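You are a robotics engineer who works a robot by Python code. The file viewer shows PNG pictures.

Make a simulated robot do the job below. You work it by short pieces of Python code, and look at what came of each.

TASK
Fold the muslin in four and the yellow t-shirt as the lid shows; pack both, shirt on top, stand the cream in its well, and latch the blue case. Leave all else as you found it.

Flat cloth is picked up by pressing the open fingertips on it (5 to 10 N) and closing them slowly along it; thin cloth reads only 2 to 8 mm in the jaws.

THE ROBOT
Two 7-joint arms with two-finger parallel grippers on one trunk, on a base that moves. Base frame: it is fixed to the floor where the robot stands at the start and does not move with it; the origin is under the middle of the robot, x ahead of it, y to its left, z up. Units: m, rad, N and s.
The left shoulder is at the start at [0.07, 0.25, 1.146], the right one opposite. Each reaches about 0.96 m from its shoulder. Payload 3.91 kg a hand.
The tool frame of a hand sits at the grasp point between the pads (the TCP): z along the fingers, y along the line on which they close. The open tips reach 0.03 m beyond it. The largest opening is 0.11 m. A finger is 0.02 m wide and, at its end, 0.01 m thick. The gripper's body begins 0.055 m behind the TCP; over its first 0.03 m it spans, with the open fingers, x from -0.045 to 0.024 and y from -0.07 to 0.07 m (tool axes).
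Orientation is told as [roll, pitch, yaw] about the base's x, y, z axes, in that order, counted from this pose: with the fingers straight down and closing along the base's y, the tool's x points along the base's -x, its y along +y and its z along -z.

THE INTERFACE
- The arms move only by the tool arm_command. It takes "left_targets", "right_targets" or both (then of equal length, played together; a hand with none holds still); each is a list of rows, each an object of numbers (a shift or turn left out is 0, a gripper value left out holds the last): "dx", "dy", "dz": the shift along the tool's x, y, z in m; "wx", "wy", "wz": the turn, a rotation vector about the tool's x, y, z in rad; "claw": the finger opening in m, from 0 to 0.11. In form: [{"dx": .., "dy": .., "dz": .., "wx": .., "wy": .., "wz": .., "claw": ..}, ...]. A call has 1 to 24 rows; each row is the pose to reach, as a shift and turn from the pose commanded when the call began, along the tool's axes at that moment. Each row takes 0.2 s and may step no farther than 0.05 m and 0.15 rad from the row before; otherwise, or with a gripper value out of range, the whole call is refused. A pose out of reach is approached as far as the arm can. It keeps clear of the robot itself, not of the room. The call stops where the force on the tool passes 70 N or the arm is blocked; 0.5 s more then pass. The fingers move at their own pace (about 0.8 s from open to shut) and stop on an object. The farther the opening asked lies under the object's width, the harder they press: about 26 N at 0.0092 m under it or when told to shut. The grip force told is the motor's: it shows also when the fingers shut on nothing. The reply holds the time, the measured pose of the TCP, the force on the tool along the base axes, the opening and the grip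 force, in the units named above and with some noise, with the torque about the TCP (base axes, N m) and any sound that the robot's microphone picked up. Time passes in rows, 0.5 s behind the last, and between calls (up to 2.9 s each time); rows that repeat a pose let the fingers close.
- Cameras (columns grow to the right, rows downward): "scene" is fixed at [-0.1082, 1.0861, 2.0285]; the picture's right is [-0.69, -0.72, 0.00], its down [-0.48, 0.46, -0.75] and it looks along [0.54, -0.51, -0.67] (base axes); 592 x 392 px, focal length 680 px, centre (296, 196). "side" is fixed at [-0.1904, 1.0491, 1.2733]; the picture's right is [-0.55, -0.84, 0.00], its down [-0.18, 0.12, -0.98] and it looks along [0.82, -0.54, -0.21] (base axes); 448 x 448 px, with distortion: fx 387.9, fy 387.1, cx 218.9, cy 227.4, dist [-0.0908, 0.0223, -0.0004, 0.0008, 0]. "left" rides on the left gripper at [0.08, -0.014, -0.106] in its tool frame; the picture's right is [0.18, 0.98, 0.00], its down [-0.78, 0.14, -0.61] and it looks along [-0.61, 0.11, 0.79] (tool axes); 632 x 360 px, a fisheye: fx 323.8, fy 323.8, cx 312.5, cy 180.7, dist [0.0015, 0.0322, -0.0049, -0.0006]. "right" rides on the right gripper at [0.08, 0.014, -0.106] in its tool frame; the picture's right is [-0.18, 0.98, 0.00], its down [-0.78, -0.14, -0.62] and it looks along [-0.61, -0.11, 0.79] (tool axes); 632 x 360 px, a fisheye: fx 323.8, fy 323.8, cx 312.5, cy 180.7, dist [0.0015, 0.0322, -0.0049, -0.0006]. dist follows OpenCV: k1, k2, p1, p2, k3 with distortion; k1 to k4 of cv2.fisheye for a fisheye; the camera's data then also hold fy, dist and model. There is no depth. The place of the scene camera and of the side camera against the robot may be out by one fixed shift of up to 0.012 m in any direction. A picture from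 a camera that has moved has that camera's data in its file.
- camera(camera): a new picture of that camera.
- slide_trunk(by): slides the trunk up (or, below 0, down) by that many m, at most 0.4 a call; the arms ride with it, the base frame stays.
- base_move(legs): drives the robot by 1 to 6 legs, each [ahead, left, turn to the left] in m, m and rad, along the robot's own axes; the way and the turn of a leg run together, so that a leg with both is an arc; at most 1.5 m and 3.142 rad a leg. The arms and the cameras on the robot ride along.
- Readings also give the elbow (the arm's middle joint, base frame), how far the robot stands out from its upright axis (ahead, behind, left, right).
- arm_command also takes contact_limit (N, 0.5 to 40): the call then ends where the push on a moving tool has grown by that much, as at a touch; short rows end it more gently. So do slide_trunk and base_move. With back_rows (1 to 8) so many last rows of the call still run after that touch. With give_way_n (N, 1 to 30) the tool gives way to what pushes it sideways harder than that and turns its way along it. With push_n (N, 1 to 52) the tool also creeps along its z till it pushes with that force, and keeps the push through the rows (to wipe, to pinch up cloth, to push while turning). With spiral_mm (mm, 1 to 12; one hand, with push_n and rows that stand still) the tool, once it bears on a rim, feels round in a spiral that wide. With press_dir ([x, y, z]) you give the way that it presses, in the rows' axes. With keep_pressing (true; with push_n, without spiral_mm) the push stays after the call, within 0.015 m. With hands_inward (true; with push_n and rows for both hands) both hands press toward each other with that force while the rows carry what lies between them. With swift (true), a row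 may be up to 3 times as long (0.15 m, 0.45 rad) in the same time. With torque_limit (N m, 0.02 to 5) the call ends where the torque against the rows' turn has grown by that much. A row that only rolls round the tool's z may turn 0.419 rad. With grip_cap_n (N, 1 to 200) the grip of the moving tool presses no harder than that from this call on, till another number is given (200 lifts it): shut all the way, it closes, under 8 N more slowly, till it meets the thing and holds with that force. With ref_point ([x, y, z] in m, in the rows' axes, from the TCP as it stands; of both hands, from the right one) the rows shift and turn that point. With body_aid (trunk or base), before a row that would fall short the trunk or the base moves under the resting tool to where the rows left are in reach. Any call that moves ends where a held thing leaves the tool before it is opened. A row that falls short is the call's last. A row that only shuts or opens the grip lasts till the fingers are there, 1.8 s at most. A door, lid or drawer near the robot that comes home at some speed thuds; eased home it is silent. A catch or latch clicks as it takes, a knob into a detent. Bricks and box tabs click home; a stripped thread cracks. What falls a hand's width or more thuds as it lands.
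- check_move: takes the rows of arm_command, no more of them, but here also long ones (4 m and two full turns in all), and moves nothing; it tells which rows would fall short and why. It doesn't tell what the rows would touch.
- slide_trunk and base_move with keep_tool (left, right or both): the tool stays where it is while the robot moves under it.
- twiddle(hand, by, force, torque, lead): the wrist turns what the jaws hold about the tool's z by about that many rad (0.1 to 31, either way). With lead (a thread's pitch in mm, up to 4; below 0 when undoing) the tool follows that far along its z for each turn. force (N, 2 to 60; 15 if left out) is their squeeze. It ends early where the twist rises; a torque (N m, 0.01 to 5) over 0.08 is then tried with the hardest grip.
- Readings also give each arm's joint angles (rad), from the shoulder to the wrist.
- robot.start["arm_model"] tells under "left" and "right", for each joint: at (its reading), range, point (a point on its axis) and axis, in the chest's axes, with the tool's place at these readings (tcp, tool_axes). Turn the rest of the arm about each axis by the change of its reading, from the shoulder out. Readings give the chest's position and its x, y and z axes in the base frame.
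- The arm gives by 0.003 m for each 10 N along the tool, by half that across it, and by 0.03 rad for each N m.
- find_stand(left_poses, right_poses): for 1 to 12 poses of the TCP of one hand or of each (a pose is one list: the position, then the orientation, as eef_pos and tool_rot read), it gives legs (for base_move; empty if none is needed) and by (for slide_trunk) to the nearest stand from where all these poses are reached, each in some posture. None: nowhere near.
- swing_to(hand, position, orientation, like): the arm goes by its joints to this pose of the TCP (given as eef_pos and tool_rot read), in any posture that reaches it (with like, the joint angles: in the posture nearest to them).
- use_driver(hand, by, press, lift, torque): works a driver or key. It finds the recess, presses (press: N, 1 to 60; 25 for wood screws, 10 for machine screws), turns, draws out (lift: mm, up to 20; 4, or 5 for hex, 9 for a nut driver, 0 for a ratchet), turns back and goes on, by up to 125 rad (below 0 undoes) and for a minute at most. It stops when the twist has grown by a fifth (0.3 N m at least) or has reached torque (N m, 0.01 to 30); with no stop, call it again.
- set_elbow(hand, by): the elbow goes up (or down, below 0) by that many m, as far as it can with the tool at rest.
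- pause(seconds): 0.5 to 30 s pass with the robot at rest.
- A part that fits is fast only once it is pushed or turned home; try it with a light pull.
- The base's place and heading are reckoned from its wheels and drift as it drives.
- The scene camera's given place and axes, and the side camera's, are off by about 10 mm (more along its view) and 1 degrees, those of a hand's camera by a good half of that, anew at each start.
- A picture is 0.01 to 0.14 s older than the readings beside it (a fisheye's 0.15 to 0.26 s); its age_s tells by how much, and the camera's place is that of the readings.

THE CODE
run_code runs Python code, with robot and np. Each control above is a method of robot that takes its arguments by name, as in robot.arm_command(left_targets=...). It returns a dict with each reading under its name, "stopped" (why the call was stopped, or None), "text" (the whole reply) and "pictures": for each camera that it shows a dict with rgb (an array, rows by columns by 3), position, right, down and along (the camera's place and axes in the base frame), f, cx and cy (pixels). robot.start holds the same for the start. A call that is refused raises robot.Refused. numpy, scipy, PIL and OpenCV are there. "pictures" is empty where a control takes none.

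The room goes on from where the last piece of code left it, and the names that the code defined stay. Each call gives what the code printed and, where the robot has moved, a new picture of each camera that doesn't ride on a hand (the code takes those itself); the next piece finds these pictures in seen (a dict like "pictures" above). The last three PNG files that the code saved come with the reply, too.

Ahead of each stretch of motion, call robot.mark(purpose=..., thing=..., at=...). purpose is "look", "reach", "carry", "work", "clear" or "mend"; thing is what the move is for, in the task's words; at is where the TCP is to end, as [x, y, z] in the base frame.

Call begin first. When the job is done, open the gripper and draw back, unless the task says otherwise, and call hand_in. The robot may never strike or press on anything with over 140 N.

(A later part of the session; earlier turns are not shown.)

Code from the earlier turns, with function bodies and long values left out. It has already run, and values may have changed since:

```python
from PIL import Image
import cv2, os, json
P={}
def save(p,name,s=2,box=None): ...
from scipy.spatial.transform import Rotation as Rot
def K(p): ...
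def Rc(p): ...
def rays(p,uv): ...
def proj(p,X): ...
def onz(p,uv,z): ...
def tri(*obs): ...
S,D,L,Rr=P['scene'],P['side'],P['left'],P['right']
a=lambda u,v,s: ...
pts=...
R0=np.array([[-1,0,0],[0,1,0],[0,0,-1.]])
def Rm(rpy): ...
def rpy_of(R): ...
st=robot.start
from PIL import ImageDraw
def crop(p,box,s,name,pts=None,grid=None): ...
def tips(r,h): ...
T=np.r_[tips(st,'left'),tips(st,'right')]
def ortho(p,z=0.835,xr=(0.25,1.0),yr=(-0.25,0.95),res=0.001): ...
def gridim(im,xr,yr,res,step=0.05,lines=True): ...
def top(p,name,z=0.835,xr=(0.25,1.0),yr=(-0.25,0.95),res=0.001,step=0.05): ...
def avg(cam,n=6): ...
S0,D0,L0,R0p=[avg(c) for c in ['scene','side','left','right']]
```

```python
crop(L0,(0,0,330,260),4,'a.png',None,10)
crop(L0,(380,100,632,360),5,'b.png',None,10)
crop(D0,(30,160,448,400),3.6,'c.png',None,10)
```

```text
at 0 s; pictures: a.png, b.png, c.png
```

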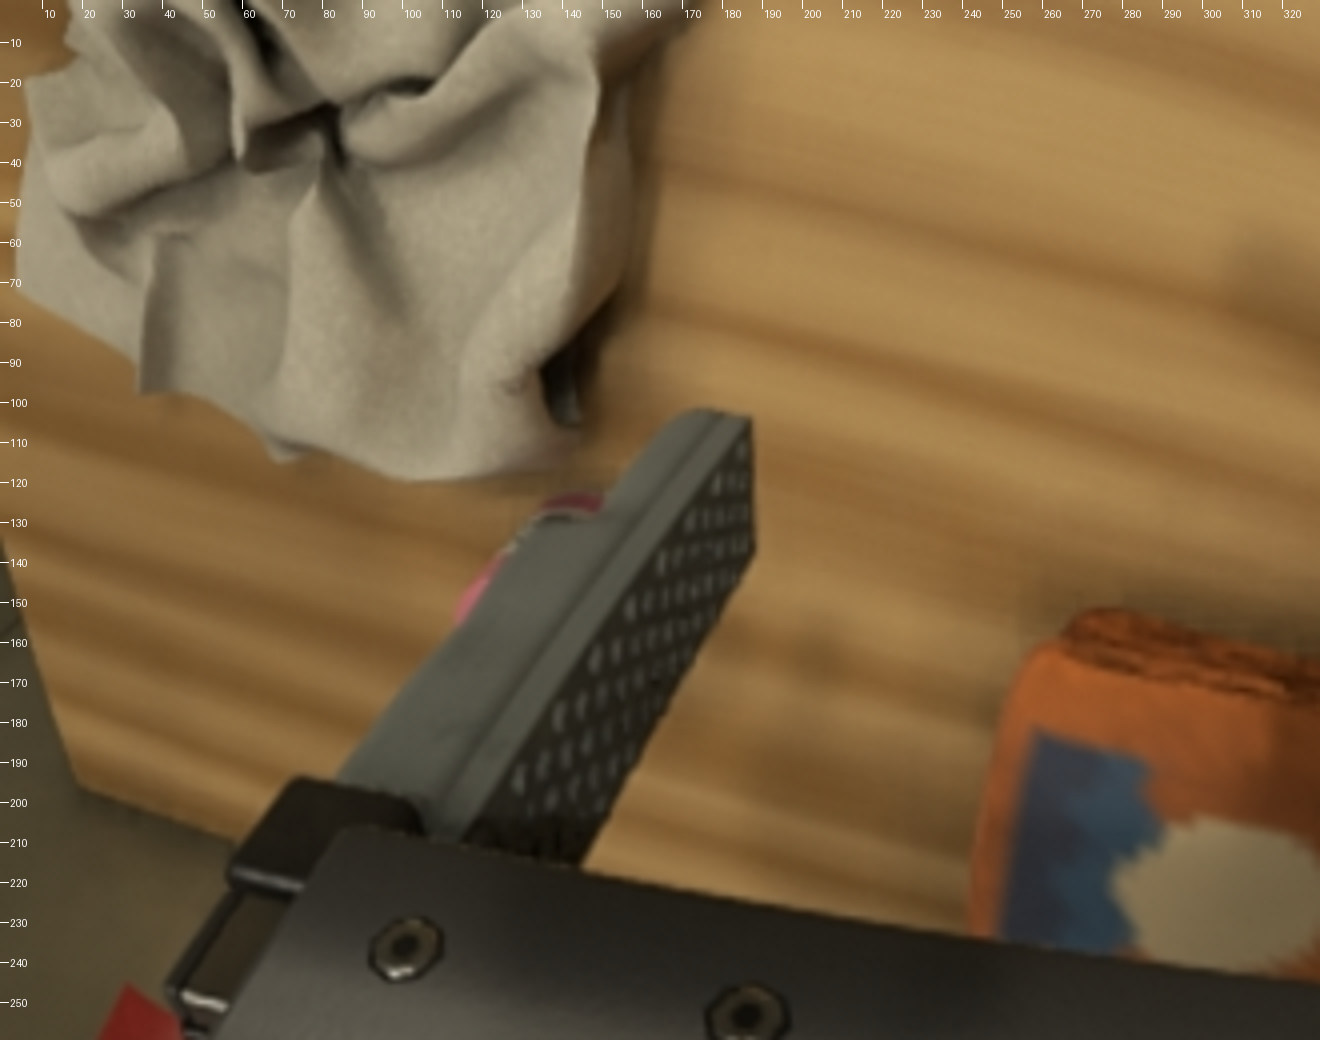

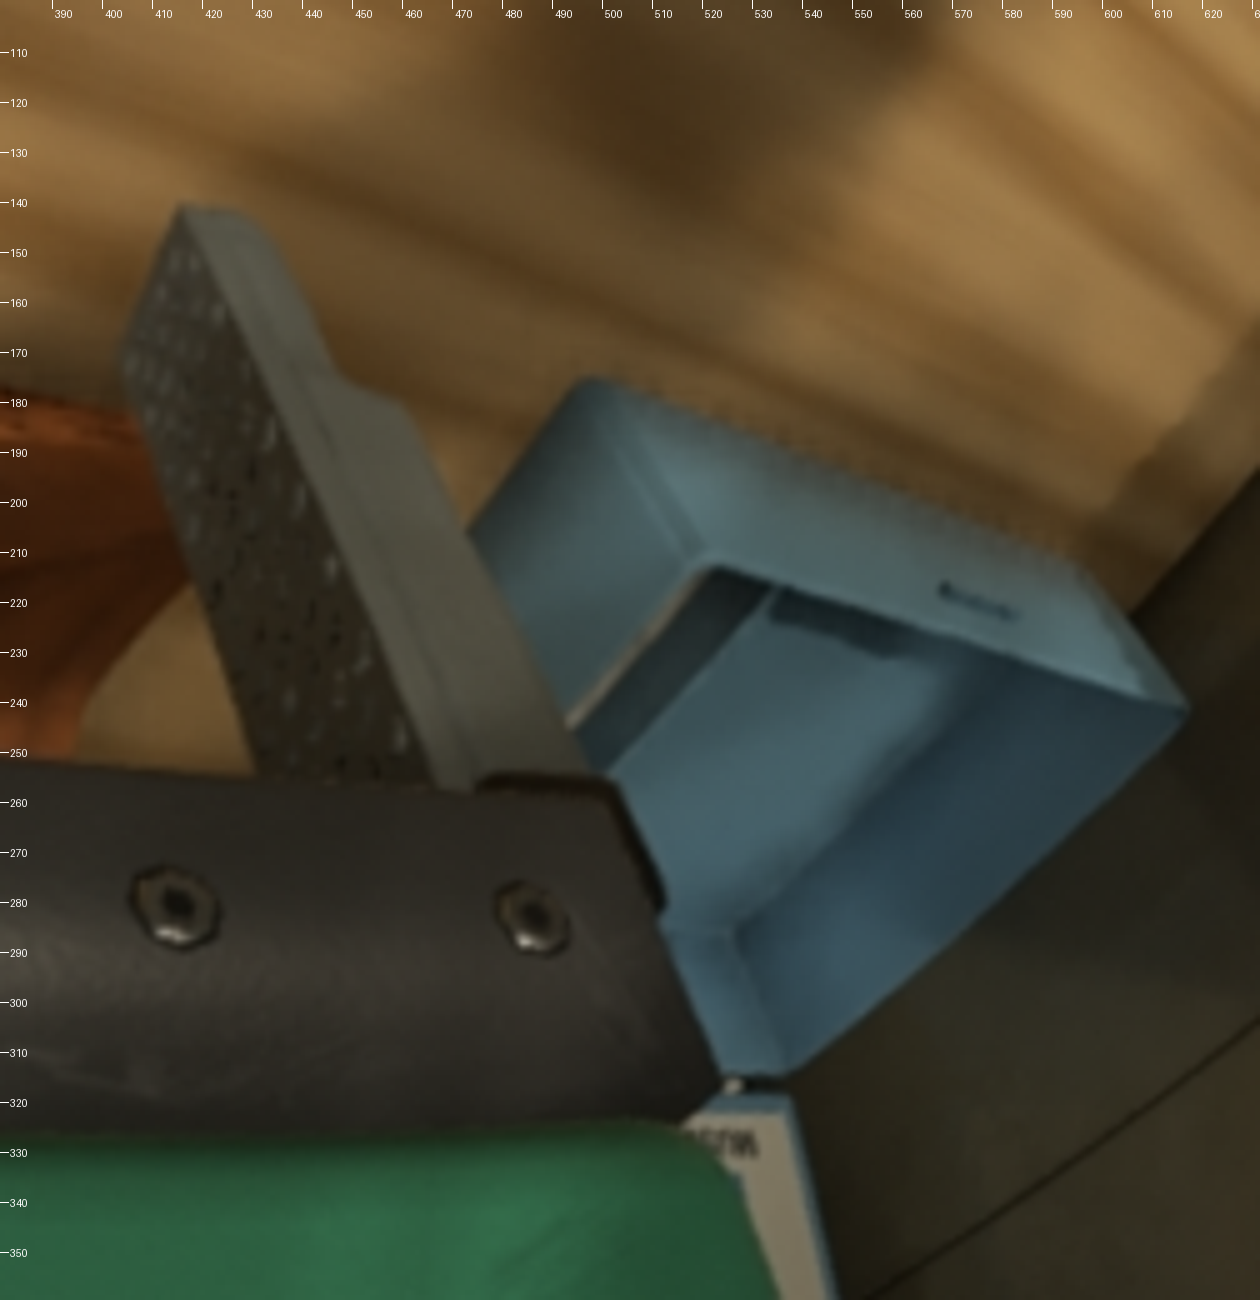

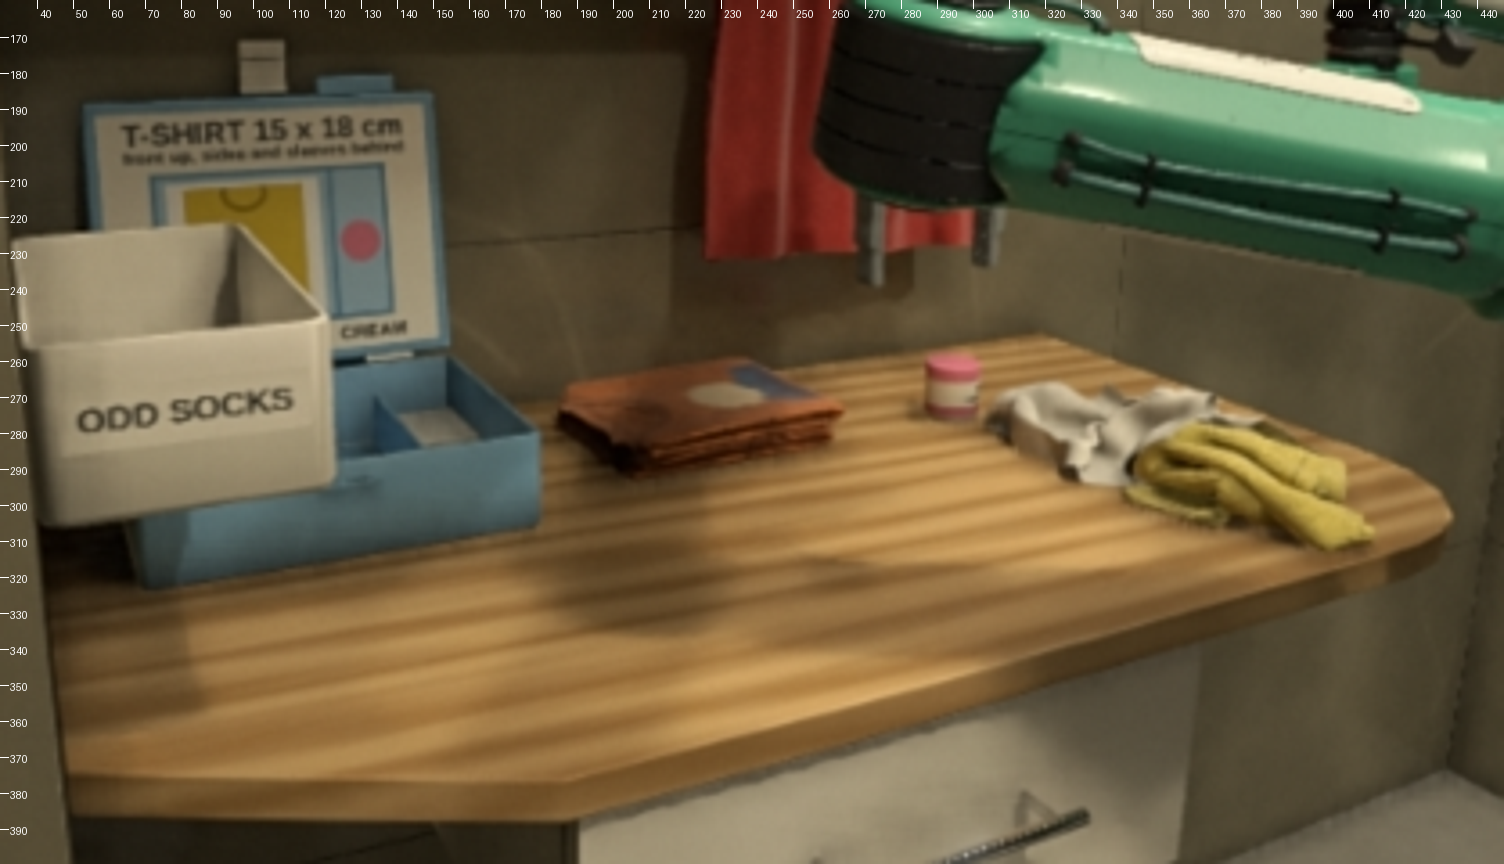

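```python
from scipy.optimize import least_squares
CAL={c:np.zeros(6) for c in ['scene','side','left','right']}
def corr(p,cam,x=None):
    x=CAL[cam] if x is None else x
    raw=p.get('raw',p)
    q=dict(p); q['raw']={k:v for k,v in raw.items() if k!='rgb'}; R=Rc(raw); R2=R@Rot.from_rotvec(x[:3]).as_matrix()
    q['position']=np.array(raw['position'])+R@x[3:]; q['right'],q['down'],q['along']=R2.T; q['cam']=cam
    return q
V={'S':(S0,'scene'),'D':(D0,'side'),'L':(L0,'left'),'R':(R0p,'right')}
def toolpt(r,h,v): return np.array(r[h+'_eef_pos'])+Rm(r[h+'_tool_rot'])@np.array(v)
KN=[('S',T[2],(469,155),1.2),('S',T[3],(498.5,133.5),1.2),('D',T[0],(271.3,238.5),1.2),('D',T[1],(303.2,233.2),1.2),
('L',toolpt(st,'left',(.01,-.055,.03)),(187,104),3),('L',toolpt(st,'left',(-.01,-.055,.03)),(188,137.5),3),('L',toolpt(st,'left',(.01,.055,.03)),(415.5,140),3),('L',toolpt(st,'left',(-.01,.055,.03)),(403.5,170),3),
('R',toolpt(st,'right',(.01,.055,.03)),(419,103),3),('R',toolpt(st,'right',(-.01,.055,.03)),(419,137),3),('R',toolpt(st,'right',(.01,-.055,.03)),(190,141),3),('R',toolpt(st,'right',(-.01,-.055,.03)),(201.5,171),3)]
LM={'musA':{'S':(415.2,187.5),'R':(351.5,147.5),'L':(3.5,72)},
'musB':{'S':(398.5,255),'R':(568,7.5)},
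'musR':{'S':(390,190),'R':(411.5,165.5),'L':(34.5,97.5)},
'tFR':{'S':(364.8,137.3),'D':(319.8,252),'L':(19,196)},
'cFRt':{'S':(194.5,302),'D':(179,279.7),'L':(521,211.5)},
'cFRb':{'S':(198,324),'D':(179,305),'L':(497,174.5)},
'keeper':{'S':(135,342),'D':(127.5,293),'L':(575.5,219.5)},
'cFLb':{'D':(70.5,322.5),'L':(594,211.5)},
'cBRt':{'S':(145.5,241.5),'D':(154,258.5)},
'pink':{'S':(103.3,215.2),'D':(129.5,226.3)},
'lidTR':{'S':(119.8,152.3),'D':(149.5,185.3)},
'latL':{'S':(37.5,162.5),'D':(95.7,170.8)},'latR':{'S':(55.5,156.3),'D':(108.3,170.8)},
'tabL':{'S':(72.3,163),'D':(117.7,181)},'tabR':{'S':(102.3,152),'D':(138.3,180.3)},
'disc':{'S':(251.3,232.5),'D':(231.5,269),'L':(305.5,223.5),'R':(602.5,200)},
'cream':{'R':(526,190),'D':(294.3,260)},
'tRF':{'S':(506.8,263.5),'D':(432.5,302.5)},
'floor':{'S':(514,213),'D':(431,373)},
'shelf':{'S':(418.5,4.5),'D':(348,68.7)},
'towel':{'S':(236.5,178.5),'D':(225.7,231.3)},
'bin':{'S':(88.5,309.3),'D':(95.5,221.8)},
}
TABLE=['tFR','cFRb','cFLb','tRF']
ZFIX={'floor':(0,0.01)}
def BA(verbose=True):
    global CAL,LX,ZT
    cams=list(CAL); names=list(LM)
    X0=[tri(*[(corr(*V[v]),uv) for v,uv in LM[n].items()])[0] for n in names]
    x0=np.r_[np.concatenate([CAL[c] for c in cams]),np.ravel(X0),0.835]
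    def res(x):
        cal={c:x[6*i:6*i+6] for i,c in enumerate(cams)}
        W={v:corr(p,c,cal[c]) for v,(p,c) in V.items()}
        X=x[24:-1].reshape(-1,3); r=[]
        for c in cams:
            f=1 if c in('scene','side') else 0.5
            r+=list(cal[c][:3]/(0.012*f))+list(cal[c][3:]/(0.012 if f==1 else 0.004))
        for v,Xk,uv,s in KN: r+=list((proj(W[v],Xk)[0]-uv)/s)
        for i,n in enumerate(names):
            for v,uv in LM[n].items(): r+=list((proj(W[v],X[i])[0]-uv)/(0.8 if V[v][1] in('scene','side') else 1.5))
            if n in TABLE: r.append((X[i,2]-x[-1])/0.002)
            if n in ZFIX: r.append((X[i,2]-ZFIX[n][0])/ZFIX[n][1])
        if 'ZMEAS' in globals(): r.append((x[-1]-ZMEAS)/0.0015)
        return np.array(r)
    s=least_squares(res,x0,loss='soft_l1')
    CAL={c:s.x[6*i:6*i+6] for i,c in enumerate(cams)}; LX=dict(zip(names,s.x[24:-1].reshape(-1,3)))
    print('cost',s.cost,'table',s.x[-1]); 
    for c in cams: print(c,CAL[c])
    if verbose:
        for n in names: print(n,LX[n],{v:(proj(corr(*V[v]),LX[n])[0]-uv).round(1).tolist() for v,uv in LM[n].items()})
        for v,Xk,uv,_ in KN: print(v,(proj(corr(*V[v]),Xk)[0]-uv).round(1))
    return s.x[-1]
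ZT=BA()
top(corr(S0,'scene'),'a.png',ZT); top(corr(D0,'side'),'b.png',ZT,yr=(-0.25,1.05))
```

```text
cost 24.169568272491787 table 0.8504624124000586
scene [-0.0033  0.0175  0.0065  0.0032 -0.0092  0.0052]
side [ 0.0075  0.009  -0.0174  0.0006 -0.0002 -0.0007]
left [-0.0023  0.0034 -0.0081  0.0056  0.0005  0.0049]
right [0.0002 0.0025 0.0023 0.004  0.0012 0.007 ]
musA [ 0.6318 -0.0988  0.8509] {'S': [-0.1, -0.0], 'R': [-0.0, -0.2], 'L': [-0.2, 0.1]}
musB [0.4826 0.1565 0.8931] {'S': [1.4, 0.9], 'R': [0.3, 15.3]}
musR [ 0.6589 -0.0265  0.8693] {'S': [0.3, -0.0], 'R': [0.1, -0.7], 'L': [0.2, 1.1]}
tFR [ 0.8685 -0.1701  0.8505] {'S': [0.4, -0.1], 'D': [-0.6, 0.1], 'L': [0.0, -0.1]}
cFRt [0.6813 0.5891 0.9245] {'S': [0.0, -0.2], 'D': [-0.4, -0.2], 'L': [-0.1, -0.9]}
cFRb [0.681  0.5889 0.8509] {'S': [-0.1, -0.2], 'D': [-0.1, 0.2], 'L': [-0.1, -0.6]}
keeper [0.6943 0.7296 0.9091] {'S': [0.3, -0.2], 'D': [-0.7, 0.1], 'L': [0.0, -0.3]}
cFLb [0.7175 0.8673 0.8505] {'D': [0.1, 0.3], 'L': [0.3, 0.9]}
cBRt [0.8971 0.5606 0.9235] {'S': [-0.4, 0.1], 'D': [0.6, -0.1]}
pink [0.9294 0.6279 1.0283] {'S': [-0.1, 0.1], 'D': [0.2, -0.0]}
lidTR [0.9425 0.5536 1.1508] {'S': [-0.1, 0.0], 'D': [0.1, -0.0]}
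latL [0.969  0.7139 1.1986] {'S': [-0.2, 0.1], 'D': [0.4, -0.0]}
latR [0.9628 0.6786 1.198 ] {'S': [-0.0, 0.0], 'D': [0.0, -0.0]}
tabL [0.9607 0.6505 1.1664] {'S': [-0.1, 0.0], 'D': [0.1, -0.0]}
tabR [0.9485 0.5884 1.1673] {'S': [-0.1, 0.0], 'D': [0.1, -0.0]}
disc [0.784  0.3418 0.883 ] {'S': [0.1, -0.5], 'D': [-0.1, 0.5], 'L': [0.0, 0.7], 'R': [0.2, -1.8]}
cream [0.707  0.1358 0.9024] {'R': [0.3, 0.6], 'D': [0.2, 0.4]}
tRF [ 0.3136 -0.0393  0.85  ] {'S': [0.1, 0.2], 'D': [-0.1, -0.4]}
floor [ 0.7565 -1.1238 -0.0025] {'S': [-0.1, 0.1], 'D': [0.1, -0.3]}
shelf [0.5273 0.154  1.4924] {'S': [-0.2, -0.0], 'D': [0.3, -0.0]}
towel [0.8544 0.3197 0.9943] {'S': [0.1, -0.0], 'D': [-0.2, 0.0]}
bin [0.6681 0.808  1.1038] {'S': [0.3, -0.1], 'D': [-0.5, 0.0]}
S [-0.9  0.2]
S [-1.1  0. ]
D [ 0.1 -1. ]
D [ 0.1 -0.3]
L [ 1.3 -2.2]
L [0.9 0.6]
L [ 0.  -0.5]
L [-1.4  1.6]
R [-1.1 -1.4]
R [-0.8  1.8]
R [-0.5 -1.4]
R [2.2 0.7]
at 0 s; pictures: a.png, b.png
```

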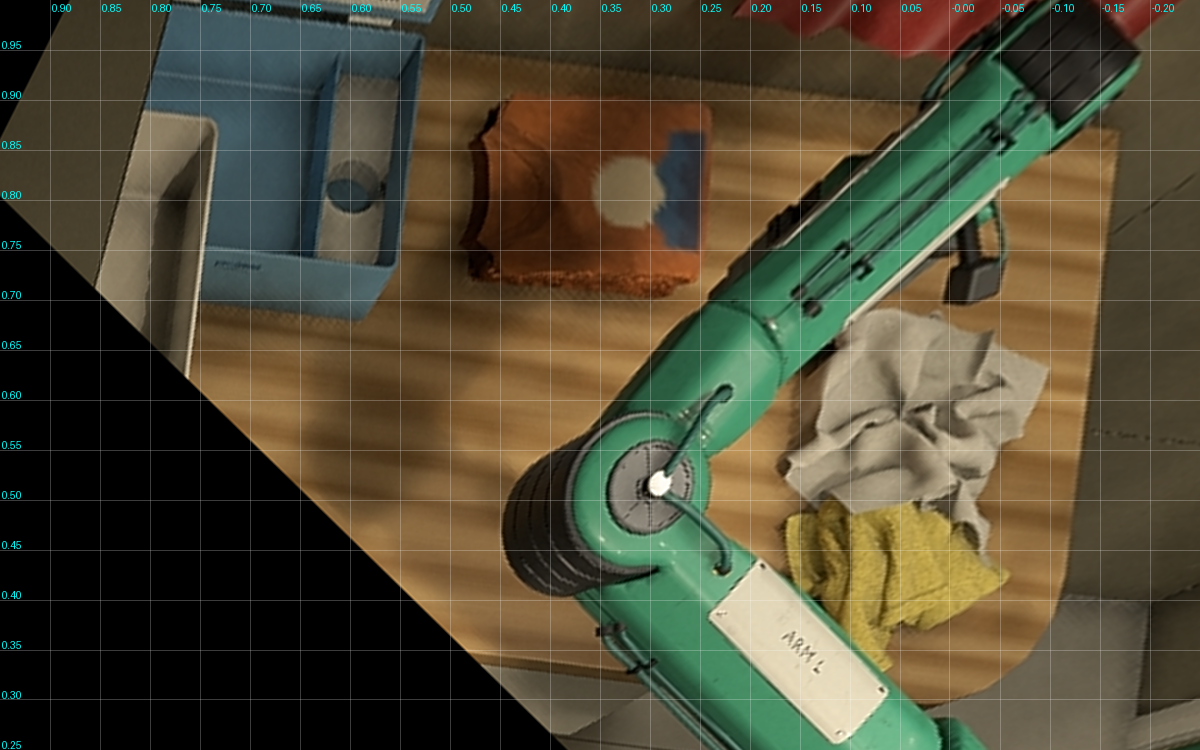

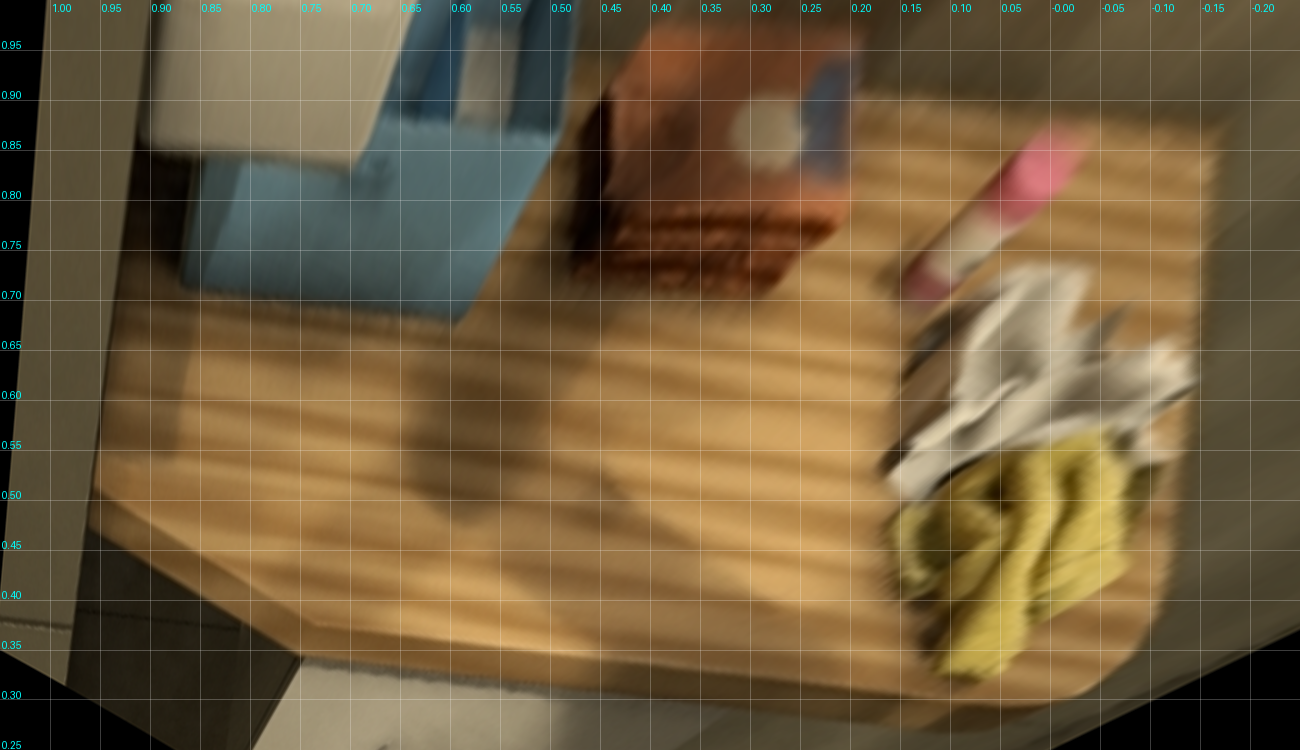

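```python
LM.pop('musB'); ZT=BA(False)
Sc,Dc,Lc,Rcam=[corr(*V[v]) for v in 'SDLR']
# wall edge: two planes
def planeof(p,uv):
    d=rays(p,uv); n=np.cross(d[0],d[1]); n/=np.linalg.norm(n); return n,n@p['position']
n1,d1=planeof(Sc,[(0,173),(81,392)]); n2,d2=planeof(Dc,[a(66,0,3.3),a(185,1478,3.3)])
for z in (0.9,1.2,1.5): print('wall edge',z,np.linalg.solve([n1[:2],n2[:2]],[d1-n1[2]*z,d2-n2[2]*z]))
print('bin',onz(Dc,[(119,247.5),(35,255),(33.5,226),(95.5,221.8)],1.104))
print('bin bottom',[onz(Dc,[(122,294)],z) for z in (0.98,1.0,1.02)])
print('table front',onz(Dc,[(48,374.5),(186,376),(406,313),(425,308)],ZT))
print('case top',onz(Lc,[(521,211.5),(617.5,241),(537,314.5),(535,217)],0.9245))
print('case floor',onz(Lc,[(527,286)],0.854), onz(Sc,[(120.5,278),(52,311.5)],0.854))
for z in (0.87,0.875,0.88,0.885):print('well',z,onz(Sc,[(158,291.7),(146.3,295),(170,289),(147,256.3),(125,266.5)],z))
print('divider', tri((Sc,(119,262.5)),(Dc,(134,269.5))), 'foam corner',tri((Sc,(147,256.3)),(Dc,(153.7,273))))
print('shelf front',onz(Sc,[(0,166.5),(200,91),(418.5,4.5)],1.492))
top(Rcam,'a.png',ZT+0.01,(0.35,0.8),(-0.2,0.3),0.0005)
top(Sc,'b.png',ZT+0.01,(0.3,0.8),(-0.2,0.3),0.0005)
top(Lc,'c.png',ZT+0.01,(0.45,0.8),(-0.2,0.3),0.0005)
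```

```text
cost 12.789084101667612 table 0.8512022317106425
scene [-0.0037  0.0183  0.0065  0.002  -0.01    0.009 ]
side [ 0.0068  0.0095 -0.0174  0.0003 -0.0012  0.0021]
left [-0.0031  0.0033 -0.0076  0.0057  0.0004  0.0051]
right [ 0.0001  0.0035 -0.0009  0.0037  0.0011  0.0063]
wall edge 0.9 [0.1743 1.0013]
wall edge 1.2 [0.1727 1.0015]
wall edge 1.5 [0.1711 1.0018]
bin [[0.4274 0.8359 1.104 ]
 [0.4467 0.9668 1.104 ]
 [0.6851 0.9347 1.104 ]
 [0.6685 0.8058 1.104 ]]
bin bottom [array([[0.524 , 0.8004, 0.98  ]]), array([[0.4755, 0.8173, 1.    ]]), array([[0.4271, 0.8341, 1.02  ]])]
table front [[0.5142 0.9563 0.8512]
 [0.3791 0.734  0.8512]
 [0.3148 0.101  0.8512]
 [0.3033 0.0236 0.8512]]
case top [[0.6831 0.5905 0.9245]
 [0.7168 0.8708 0.9245]
 [0.9423 0.8489 0.9245]
 [0.6887 0.6208 0.9245]]
case floor [[0.9377 0.8519 0.854 ]] [[0.9037 0.6345 0.854 ]
 [0.926  0.7946 0.854 ]]
well 0.87 [[0.799  0.6039 0.87  ]
 [0.8092 0.6278 0.87  ]
 [0.7869 0.5804 0.87  ]
 [0.9034 0.5592 0.87  ]
 [0.9121 0.6136 0.87  ]]
well 0.875 [[0.7952 0.6059 0.875 ]
 [0.8053 0.6297 0.875 ]
 [0.7831 0.5825 0.875 ]
 [0.899  0.5614 0.875 ]
 [0.9078 0.6156 0.875 ]]
well 0.88 [[0.7913 0.608  0.88  ]
 [0.8014 0.6316 0.88  ]
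 [0.7792 0.5846 0.88  ]
 [0.8947 0.5636 0.88  ]
 [0.9034 0.6176 0.88  ]]
well 0.885 [[0.7874 0.61   0.885 ]
 [0.7975 0.6336 0.885 ]
 [0.7754 0.5868 0.885 ]
 [0.8904 0.5659 0.885 ]
 [0.899  0.6196 0.885 ]]
divider (array([0.9107, 0.6251, 0.8937]), [0.0007, 0.0007]) foam corner (array([0.8989, 0.5623, 0.8755]), [0.0008, 0.0008])
shelf front [[0.6164 0.8776 1.492 ]
 [0.5773 0.5945 1.492 ]
 [0.5275 0.1548 1.492 ]]
at 0 s; pictures: a.png, b.png, c.png
```

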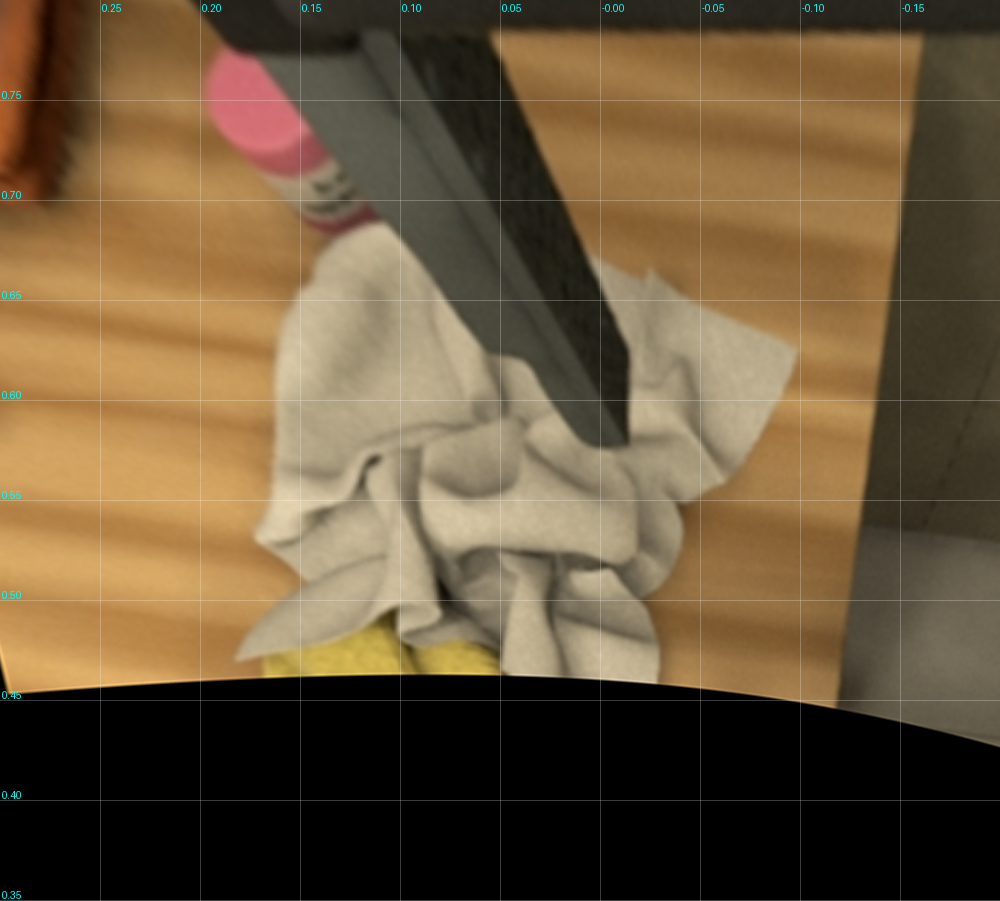

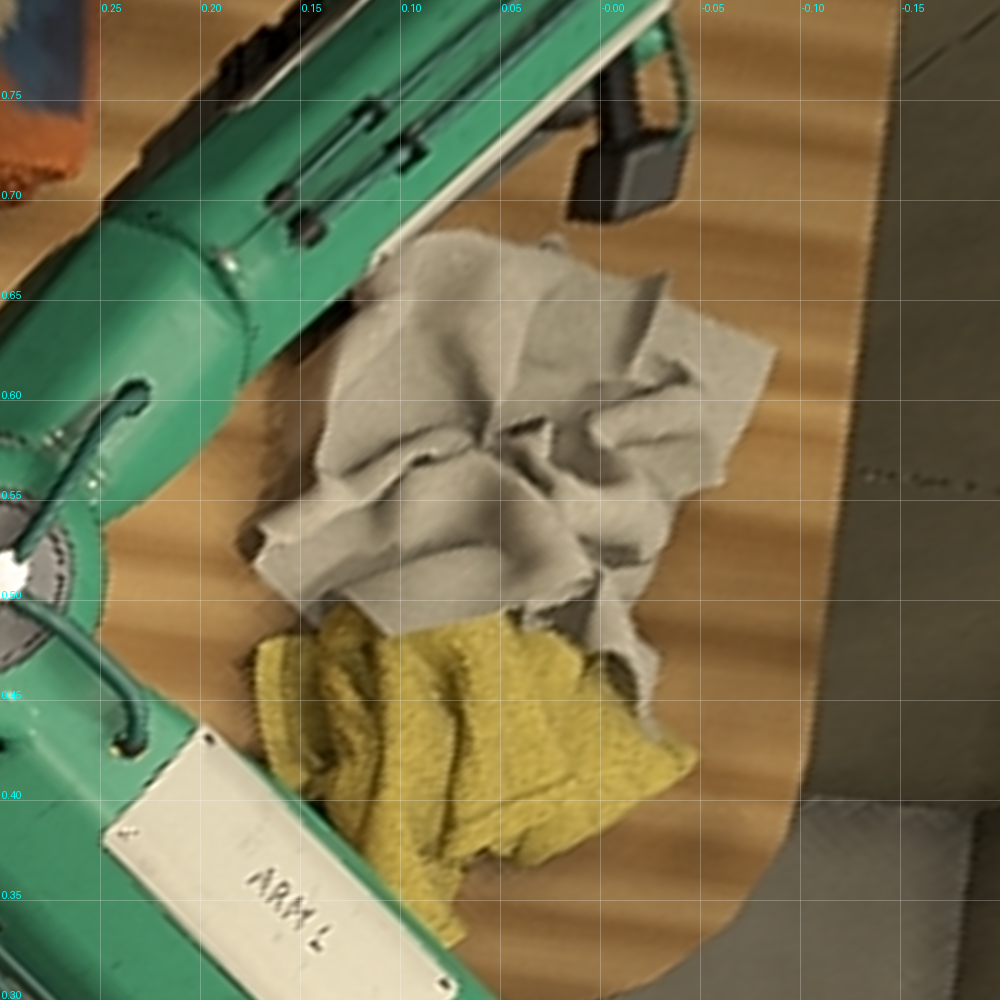

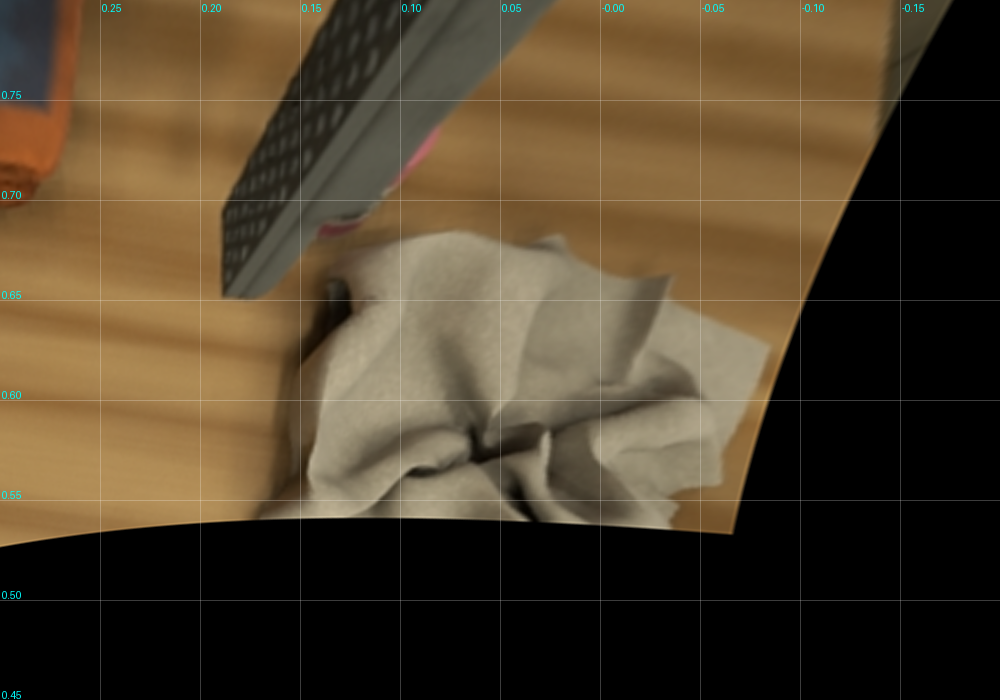

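```python
import time
TH=-0.11
RT=Rot.from_euler('z',TH).as_matrix()
def B(u,v,z): return RT@np.array([u,v,z],float)      # table frame -> base frame
def Tf(p): return np.array(p,float)@RT                # base -> table frame
def ori(yaw=0,lean=0,side=0):
    "table-frame attitude: yaw about z; lean>0: fingertips point to +u; side>0: fingertips point to +v (degrees)"
    return RT@Rot.from_rotvec(np.radians([side,-lean,0])).as_matrix()@Rot.from_euler('z',np.radians(yaw)).as_matrix()@R0
AM=robot.start['arm_model']
ST=dict(robot.start)
def fk(h,q,chest=None):
    m=AM[h]; R=np.eye(3); t=np.zeros(3); pts=[]; axs=[]
    for i in range(7):
        p=R@np.array(m['point'][i])+t; ax=R@np.array(m['axis'][i]); ax/=np.linalg.norm(ax)
        pts.append(p); axs.append(ax)
        Q=Rot.from_rotvec(ax*(q[i]-m['at'][i])).as_matrix()
        R=Q@R; t=Q@(t-p)+p
    tcp=R@np.array(m['tcp'])+t; Rt=R@np.array(m['tool_axes']).T
    cp,cR=chest if chest else (np.array(ST['chest position']),np.array(ST['chest axes']).T)
    return cR@tcp+cp,cR@Rt,np.array(pts)@cR.T+cp,np.array(axs)@cR.T
def ik(h,p,R,q0,chest=None,it=60):
    q=np.array(q0,float); rg=np.array(AM[h]['range'])
    for k in range(it):
        t,Rt,pts,axs=fk(h,q,chest)
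        e=np.r_[p-t,0.3*Rot.from_matrix(R@Rt.T).as_rotvec()]
        if np.linalg.norm(e)<2e-4: break
        J=np.r_[np.cross(axs,t-pts).T,0.3*axs.T]
        dq=J.T@np.linalg.solve(J@J.T+1e-4*np.eye(6),e)
        dq*=min(1,0.2/np.abs(dq).max()); q=np.clip(q+dq,rg[:,0]+.02,rg[:,1]-.02)
    return q,np.linalg.norm(e)
for h in('left','right'):
    t,Rt,pts,axs=fk(h,ST[h+'_joint angles']); print(h,t,rpy_of(Rt),pts[3],pts[5])
HN=('left','right')
CMD={h:[np.array(ST[h+'_eef_pos']),Rm(ST[h+'_tool_rot']),0.11] for h in HN}
def show(r=None):
    r=r or ST
    print('t',r.get('time'),'stopped',r.get('stopped'))
    for h in HN:
        R=RT.T@Rm(r[h+'_tool_rot'])
        print(' ',h,'uvz',Tf(r[h+'_eef_pos']),'rpyT',np.degrees(rpy_of(R)).round(1),'w',r[h+'_width'],'g',r[h+'_grip_force'],'F',r[h+'_ft_force'],'elb',Tf(r[h+'_elbow']).round(3),'q',np.round(r[h+'_joint angles'],2).tolist())
def upd(r,sync=False):
    global ST
    ST={**ST,**r}
    for h in HN:
        p=np.array(ST[h+'_eef_pos']);R=Rm(ST[h+'_tool_rot'])
        if sync or np.linalg.norm(p-CMD[h][0])>0.006: CMD[h][0]=p
        if sync or np.linalg.norm(Rot.from_matrix(R@CMD[h][1].T).as_rotvec())>0.025: CMD[h][1]=R
    return r
def rows_of(h,poses):
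    p0,Rr0,_=CMD[h]; out=[]
    for p,R,c in poses:
        d=Rr0.T@(p-p0); w=Rot.from_matrix(Rr0.T@R).as_rotvec()
        row=dict(dx=d[0],dy=d[1],dz=d[2],wx=w[0],wy=w[1],wz=w[2])
        if c is not None: row['claw']=float(np.clip(c,0,0.11))
        out.append({k:round(float(v),5) for k,v in row.items()})
    return out
from scipy.interpolate import PchipInterpolator
def plan(left=None,right=None,step=0.04,astep=0.12,n=None,ease=True):
    "waypoints (uvz or None, R or None, claw or None) in the table frame; smooth path through them, both hands in step"
    W={}
    for h,w in(('left',left),('right',right)):
        if w is None: continue
        L_=[(CMD[h][0],CMD[h][1],CMD[h][2])]
        for e in w:
            e=tuple(e)+(None,)*(3-len(e))
            L_.append((L_[-1][0] if e[0] is None else B(*e[0]),L_[-1][1] if e[1] is None else e[1],L_[-1][2] if e[2] is None else e[2]))
        W[h]=L_
    m=len(next(iter(W.values()))); seg=np.full(m-1,0.05); RV={}
    for h,L_ in W.items():
        RV[h]=np.array([Rot.from_matrix(e[1]@L_[0][1].T).as_rotvec() for e in L_])
        for i in range(m-1):
            seg[i]=max(seg[i],np.linalg.norm(L_[i+1][0]-L_[i][0])/step,np.linalg.norm(RV[h][i+1]-RV[h][i])/astep,abs(L_[i+1][2]-L_[i][2])/0.04)
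    s=np.r_[0,np.cumsum(seg)]
    N=n or max(1,int(np.ceil(s[-1]*(1.1 if ease else 1))))
    while True:
        tt=np.arange(1,N+1)/N
        if ease: tt=tt-0.08*np.sin(2*np.pi*tt)*(1 if N>3 else 0)*0.6
        out={};ok=True
        for h,L_ in W.items():
            pp=PchipInterpolator(s,np.array([e[0] for e in L_]))(tt*s[-1]); rv=PchipInterpolator(s,RV[h])(tt*s[-1]); cc=np.interp(tt*s[-1],s,[e[2] for e in L_])
            out[h]=[(pp[i],Rot.from_rotvec(rv[i]).as_matrix()@L_[0][1],cc[i]) for i in range(N)]
            prev=L_[0]
            for e in out[h]:
                if np.linalg.norm(e[0]-prev[0])>0.0485 or np.linalg.norm(Rot.from_matrix(e[1]@prev[1].T).as_rotvec())>0.145: ok=False
                prev=e
        if ok: return out
        N+=1
def check(pl):
    kw={}
    for h,ps in pl.items():
        idx=np.unique(np.linspace(0,len(ps)-1,min(24,len(ps))).round().astype(int)); kw[h+'_targets']=rows_of(h,[ps[i] for i in idx])
    r=robot.check_move(**kw); print('check:',r['text']); return r
def run(pl,quiet=False,**kw):
    N=len(next(iter(pl.values()))); k=int(np.ceil(N/24)); cuts=np.linspace(0,N,k+1).round().astype(int)
    for i,j in zip(cuts[:-1],cuts[1:]):
        args={h+'_targets':rows_of(h,ps[i:j]) for h,ps in pl.items()}
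        r=robot.arm_command(**args,**kw)
        for h,ps in pl.items(): CMD[h]=list(ps[j-1])
        upd(r,sync=bool(r['stopped']) or 'push_n' in kw)
        extra=[l for l in r['text'].split('\n') if not l.startswith(('left_','right_','time','trunk travel','robot x','stands out','chest'))]
        if extra: print('  |',' / '.join(extra))
        if r['stopped']: break
    if not quiet: show(r)
    return r
def go(left=None,right=None,step=0.04,astep=0.12,n=None,ease=True,**kw): return run(plan(left,right,step,astep,n,ease),**kw)
def mark(purpose,thing,uvz): robot.mark(purpose=purpose,thing=thing,at=[round(float(x),3) for x in B(*uvz)])
def pic(c,n=3): return corr(avg(c,n),c)
def orthoT(p,z,ur,vr,res):
    us=np.arange(ur[1],ur[0],-res);vs=np.arange(vr[1],vr[0],-res)
    U,V_=np.meshgrid(us,vs,indexing='ij')
    uv=proj(p,np.stack([U.ravel(),V_.ravel(),np.full(U.size,z)],1)@RT.T).reshape(U.shape+(2,)).astype(np.float32)
    return cv2.remap(p['rgb'],uv[...,0],uv[...,1],cv2.INTER_CUBIC)
def topT(p,name,z=0.855,ur=(0.25,0.75),vr=(-0.1,0.8),res=0.0007,step=0.05):
    im=gridim(orthoT(p,z,ur,vr,res),ur,vr,res,step)
    if name: im.save(name)
    return im
def hand(p,name,s=2):
    im=Image.fromarray(p['rgb'][::-1,::-1]); im=im.resize((int(im.width*s),int(im.height*s)),Image.BICUBIC)
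    if name: im.save(name)
    return im
def hpx(x,y,s=2): return (631-((x+.5)/s-.5),359-((y+.5)/s-.5))
show()
topT(Sc,'a.png',ZT,(0.25,0.95),(-0.15,1.0),0.001)
```

```text
left [0.5666 0.3051 1.0698] [ 0.0013 -0.0021 -0.007 ] [0.3077 0.5656 1.2101] [0.5662 0.3048 1.2598]
right [ 0.4821 -0.1279  1.092 ] [ 0.0033 -0.0096 -0.0044] [ 0.3869 -0.4823  1.2234] [ 0.4802 -0.1285  1.282 ]
t 0.0 stopped None
  left uvz [0.5338 0.3673 1.0668] rpyT [0.1 0.1 5.9] w 0.11 g 0.1 F [0.0, 0.0, 0.0] elb [0.244 0.596 1.21 ] q [1.84, 0.96, -1.63, 1.79, 1.76, -1.7, 0.84]
  right uvz [ 0.4972 -0.0732  1.0902] rpyT [ 0.2 -0.3  6.1] w 0.11 g 0.1 F [0.0, 0.0, 0.0] elb [ 0.438 -0.437  1.223] q [1.8, 0.67, -1.47, 2.0, -1.31, 1.71, -1.77]
at 0 s; pictures: a.png
```

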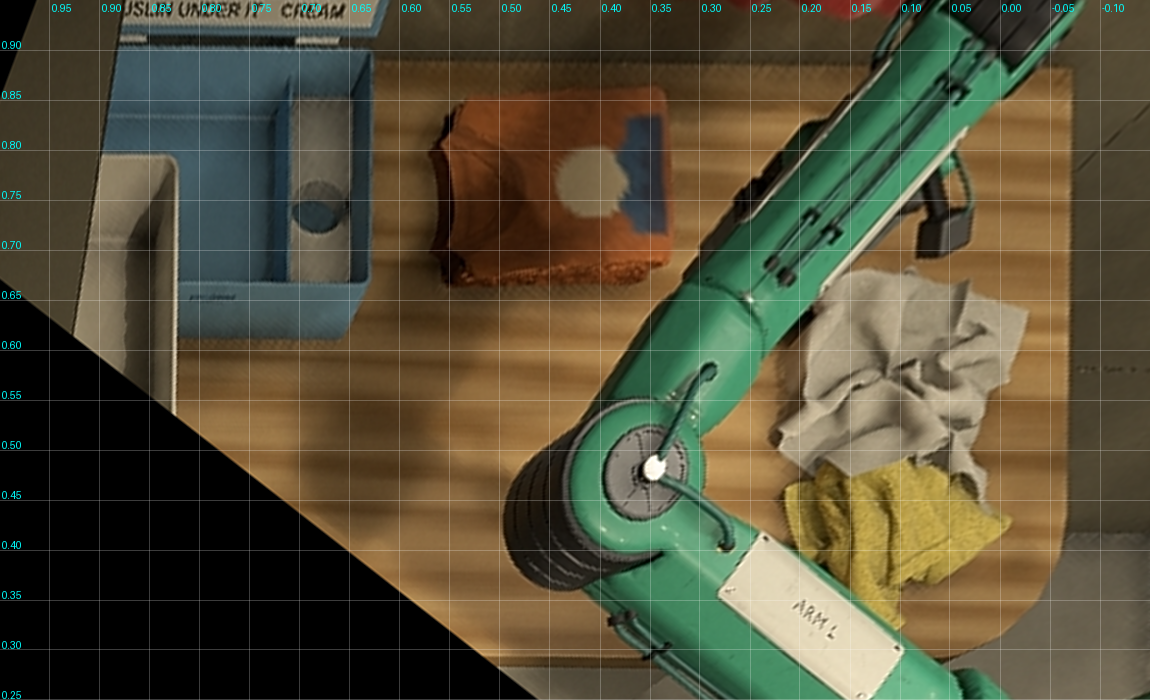

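```python
mark('reach','muslin',(0.446,0.146,1.09))
t0=time.time()
r=upd(robot.base_move(legs=[[-0.024,0.275,-0.106]]),sync=True); print(r['text']); show(); print(time.time()-t0)
pr=pic('right');pl=pic('left')
hand(pr,'a.png');hand(pl,'b.png'); topT(pr,'c.png',0.865,(0.35,0.75),(-0.1,0.35),0.0004)
```

```text
time: 2.6
left_eef_pos: [0.5882, 0.5288, 1.0668]
left_tool_rot: [0.0, 0.004, -0.106]
left_ft_force: [-0.1, -0.1, 0.2]
left_moment: [0.0, -0.01, 0.0]
left_width: 0.11
left_grip_force: 0.0
left_joint angles: [1.84, 0.96, -1.628, 1.792, 1.756, -1.695, 0.834]
left_elbow: [0.3522, 0.8129, 1.2101]
right_eef_pos: [0.4606, 0.1053, 1.0901]
right_tool_rot: [0.002, -0.004, -0.103]
right_ft_force: [-0.2, -0.2, 0.1]
right_moment: [0.02, -0.03, 0.0]
right_width: 0.11
right_grip_force: 0.1
right_joint angles: [1.805, 0.668, -1.468, 2.004, -1.304, 1.712, -1.773]
right_elbow: [0.3269, -0.2379, 1.223]
trunk travel left (down, up): [-0.581, 0.359]
robot x, y, heading: [-0.01, 0.2813, -0.097]
stands out: [0.63, 0.29, 0.64, 0.55]
chest position: [-0.0062, 0.2806, 1.1454]
chest axes: [[0.9951, -0.0992, -0.0039], [0.0992, 0.9951, -0.0003], [0.0039, -0.0001, 1.0]]
t 2.6 stopped None
  left uvz [0.5266 0.5902 1.0668] rpyT [0.  0.2 0.2] w 0.11 g 0.0 F [-0.1, -0.1, 0.2] elb [0.261 0.847 1.21 ] q [1.84, 0.96, -1.63, 1.79, 1.76, -1.7, 0.83]
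  right uvz [0.4463 0.1552 1.0901] rpyT [ 0.1 -0.2  0.4] w 0.11 g 0.1 F [-0.2, -0.2, 0.1] elb [ 0.351 -0.201  1.223] q [1.8, 0.67, -1.47, 2.0, -1.3, 1.71, -1.77]
0.7081680297851562
at 3 s; pictures: scene, side, a.png, b.png, c.png
```

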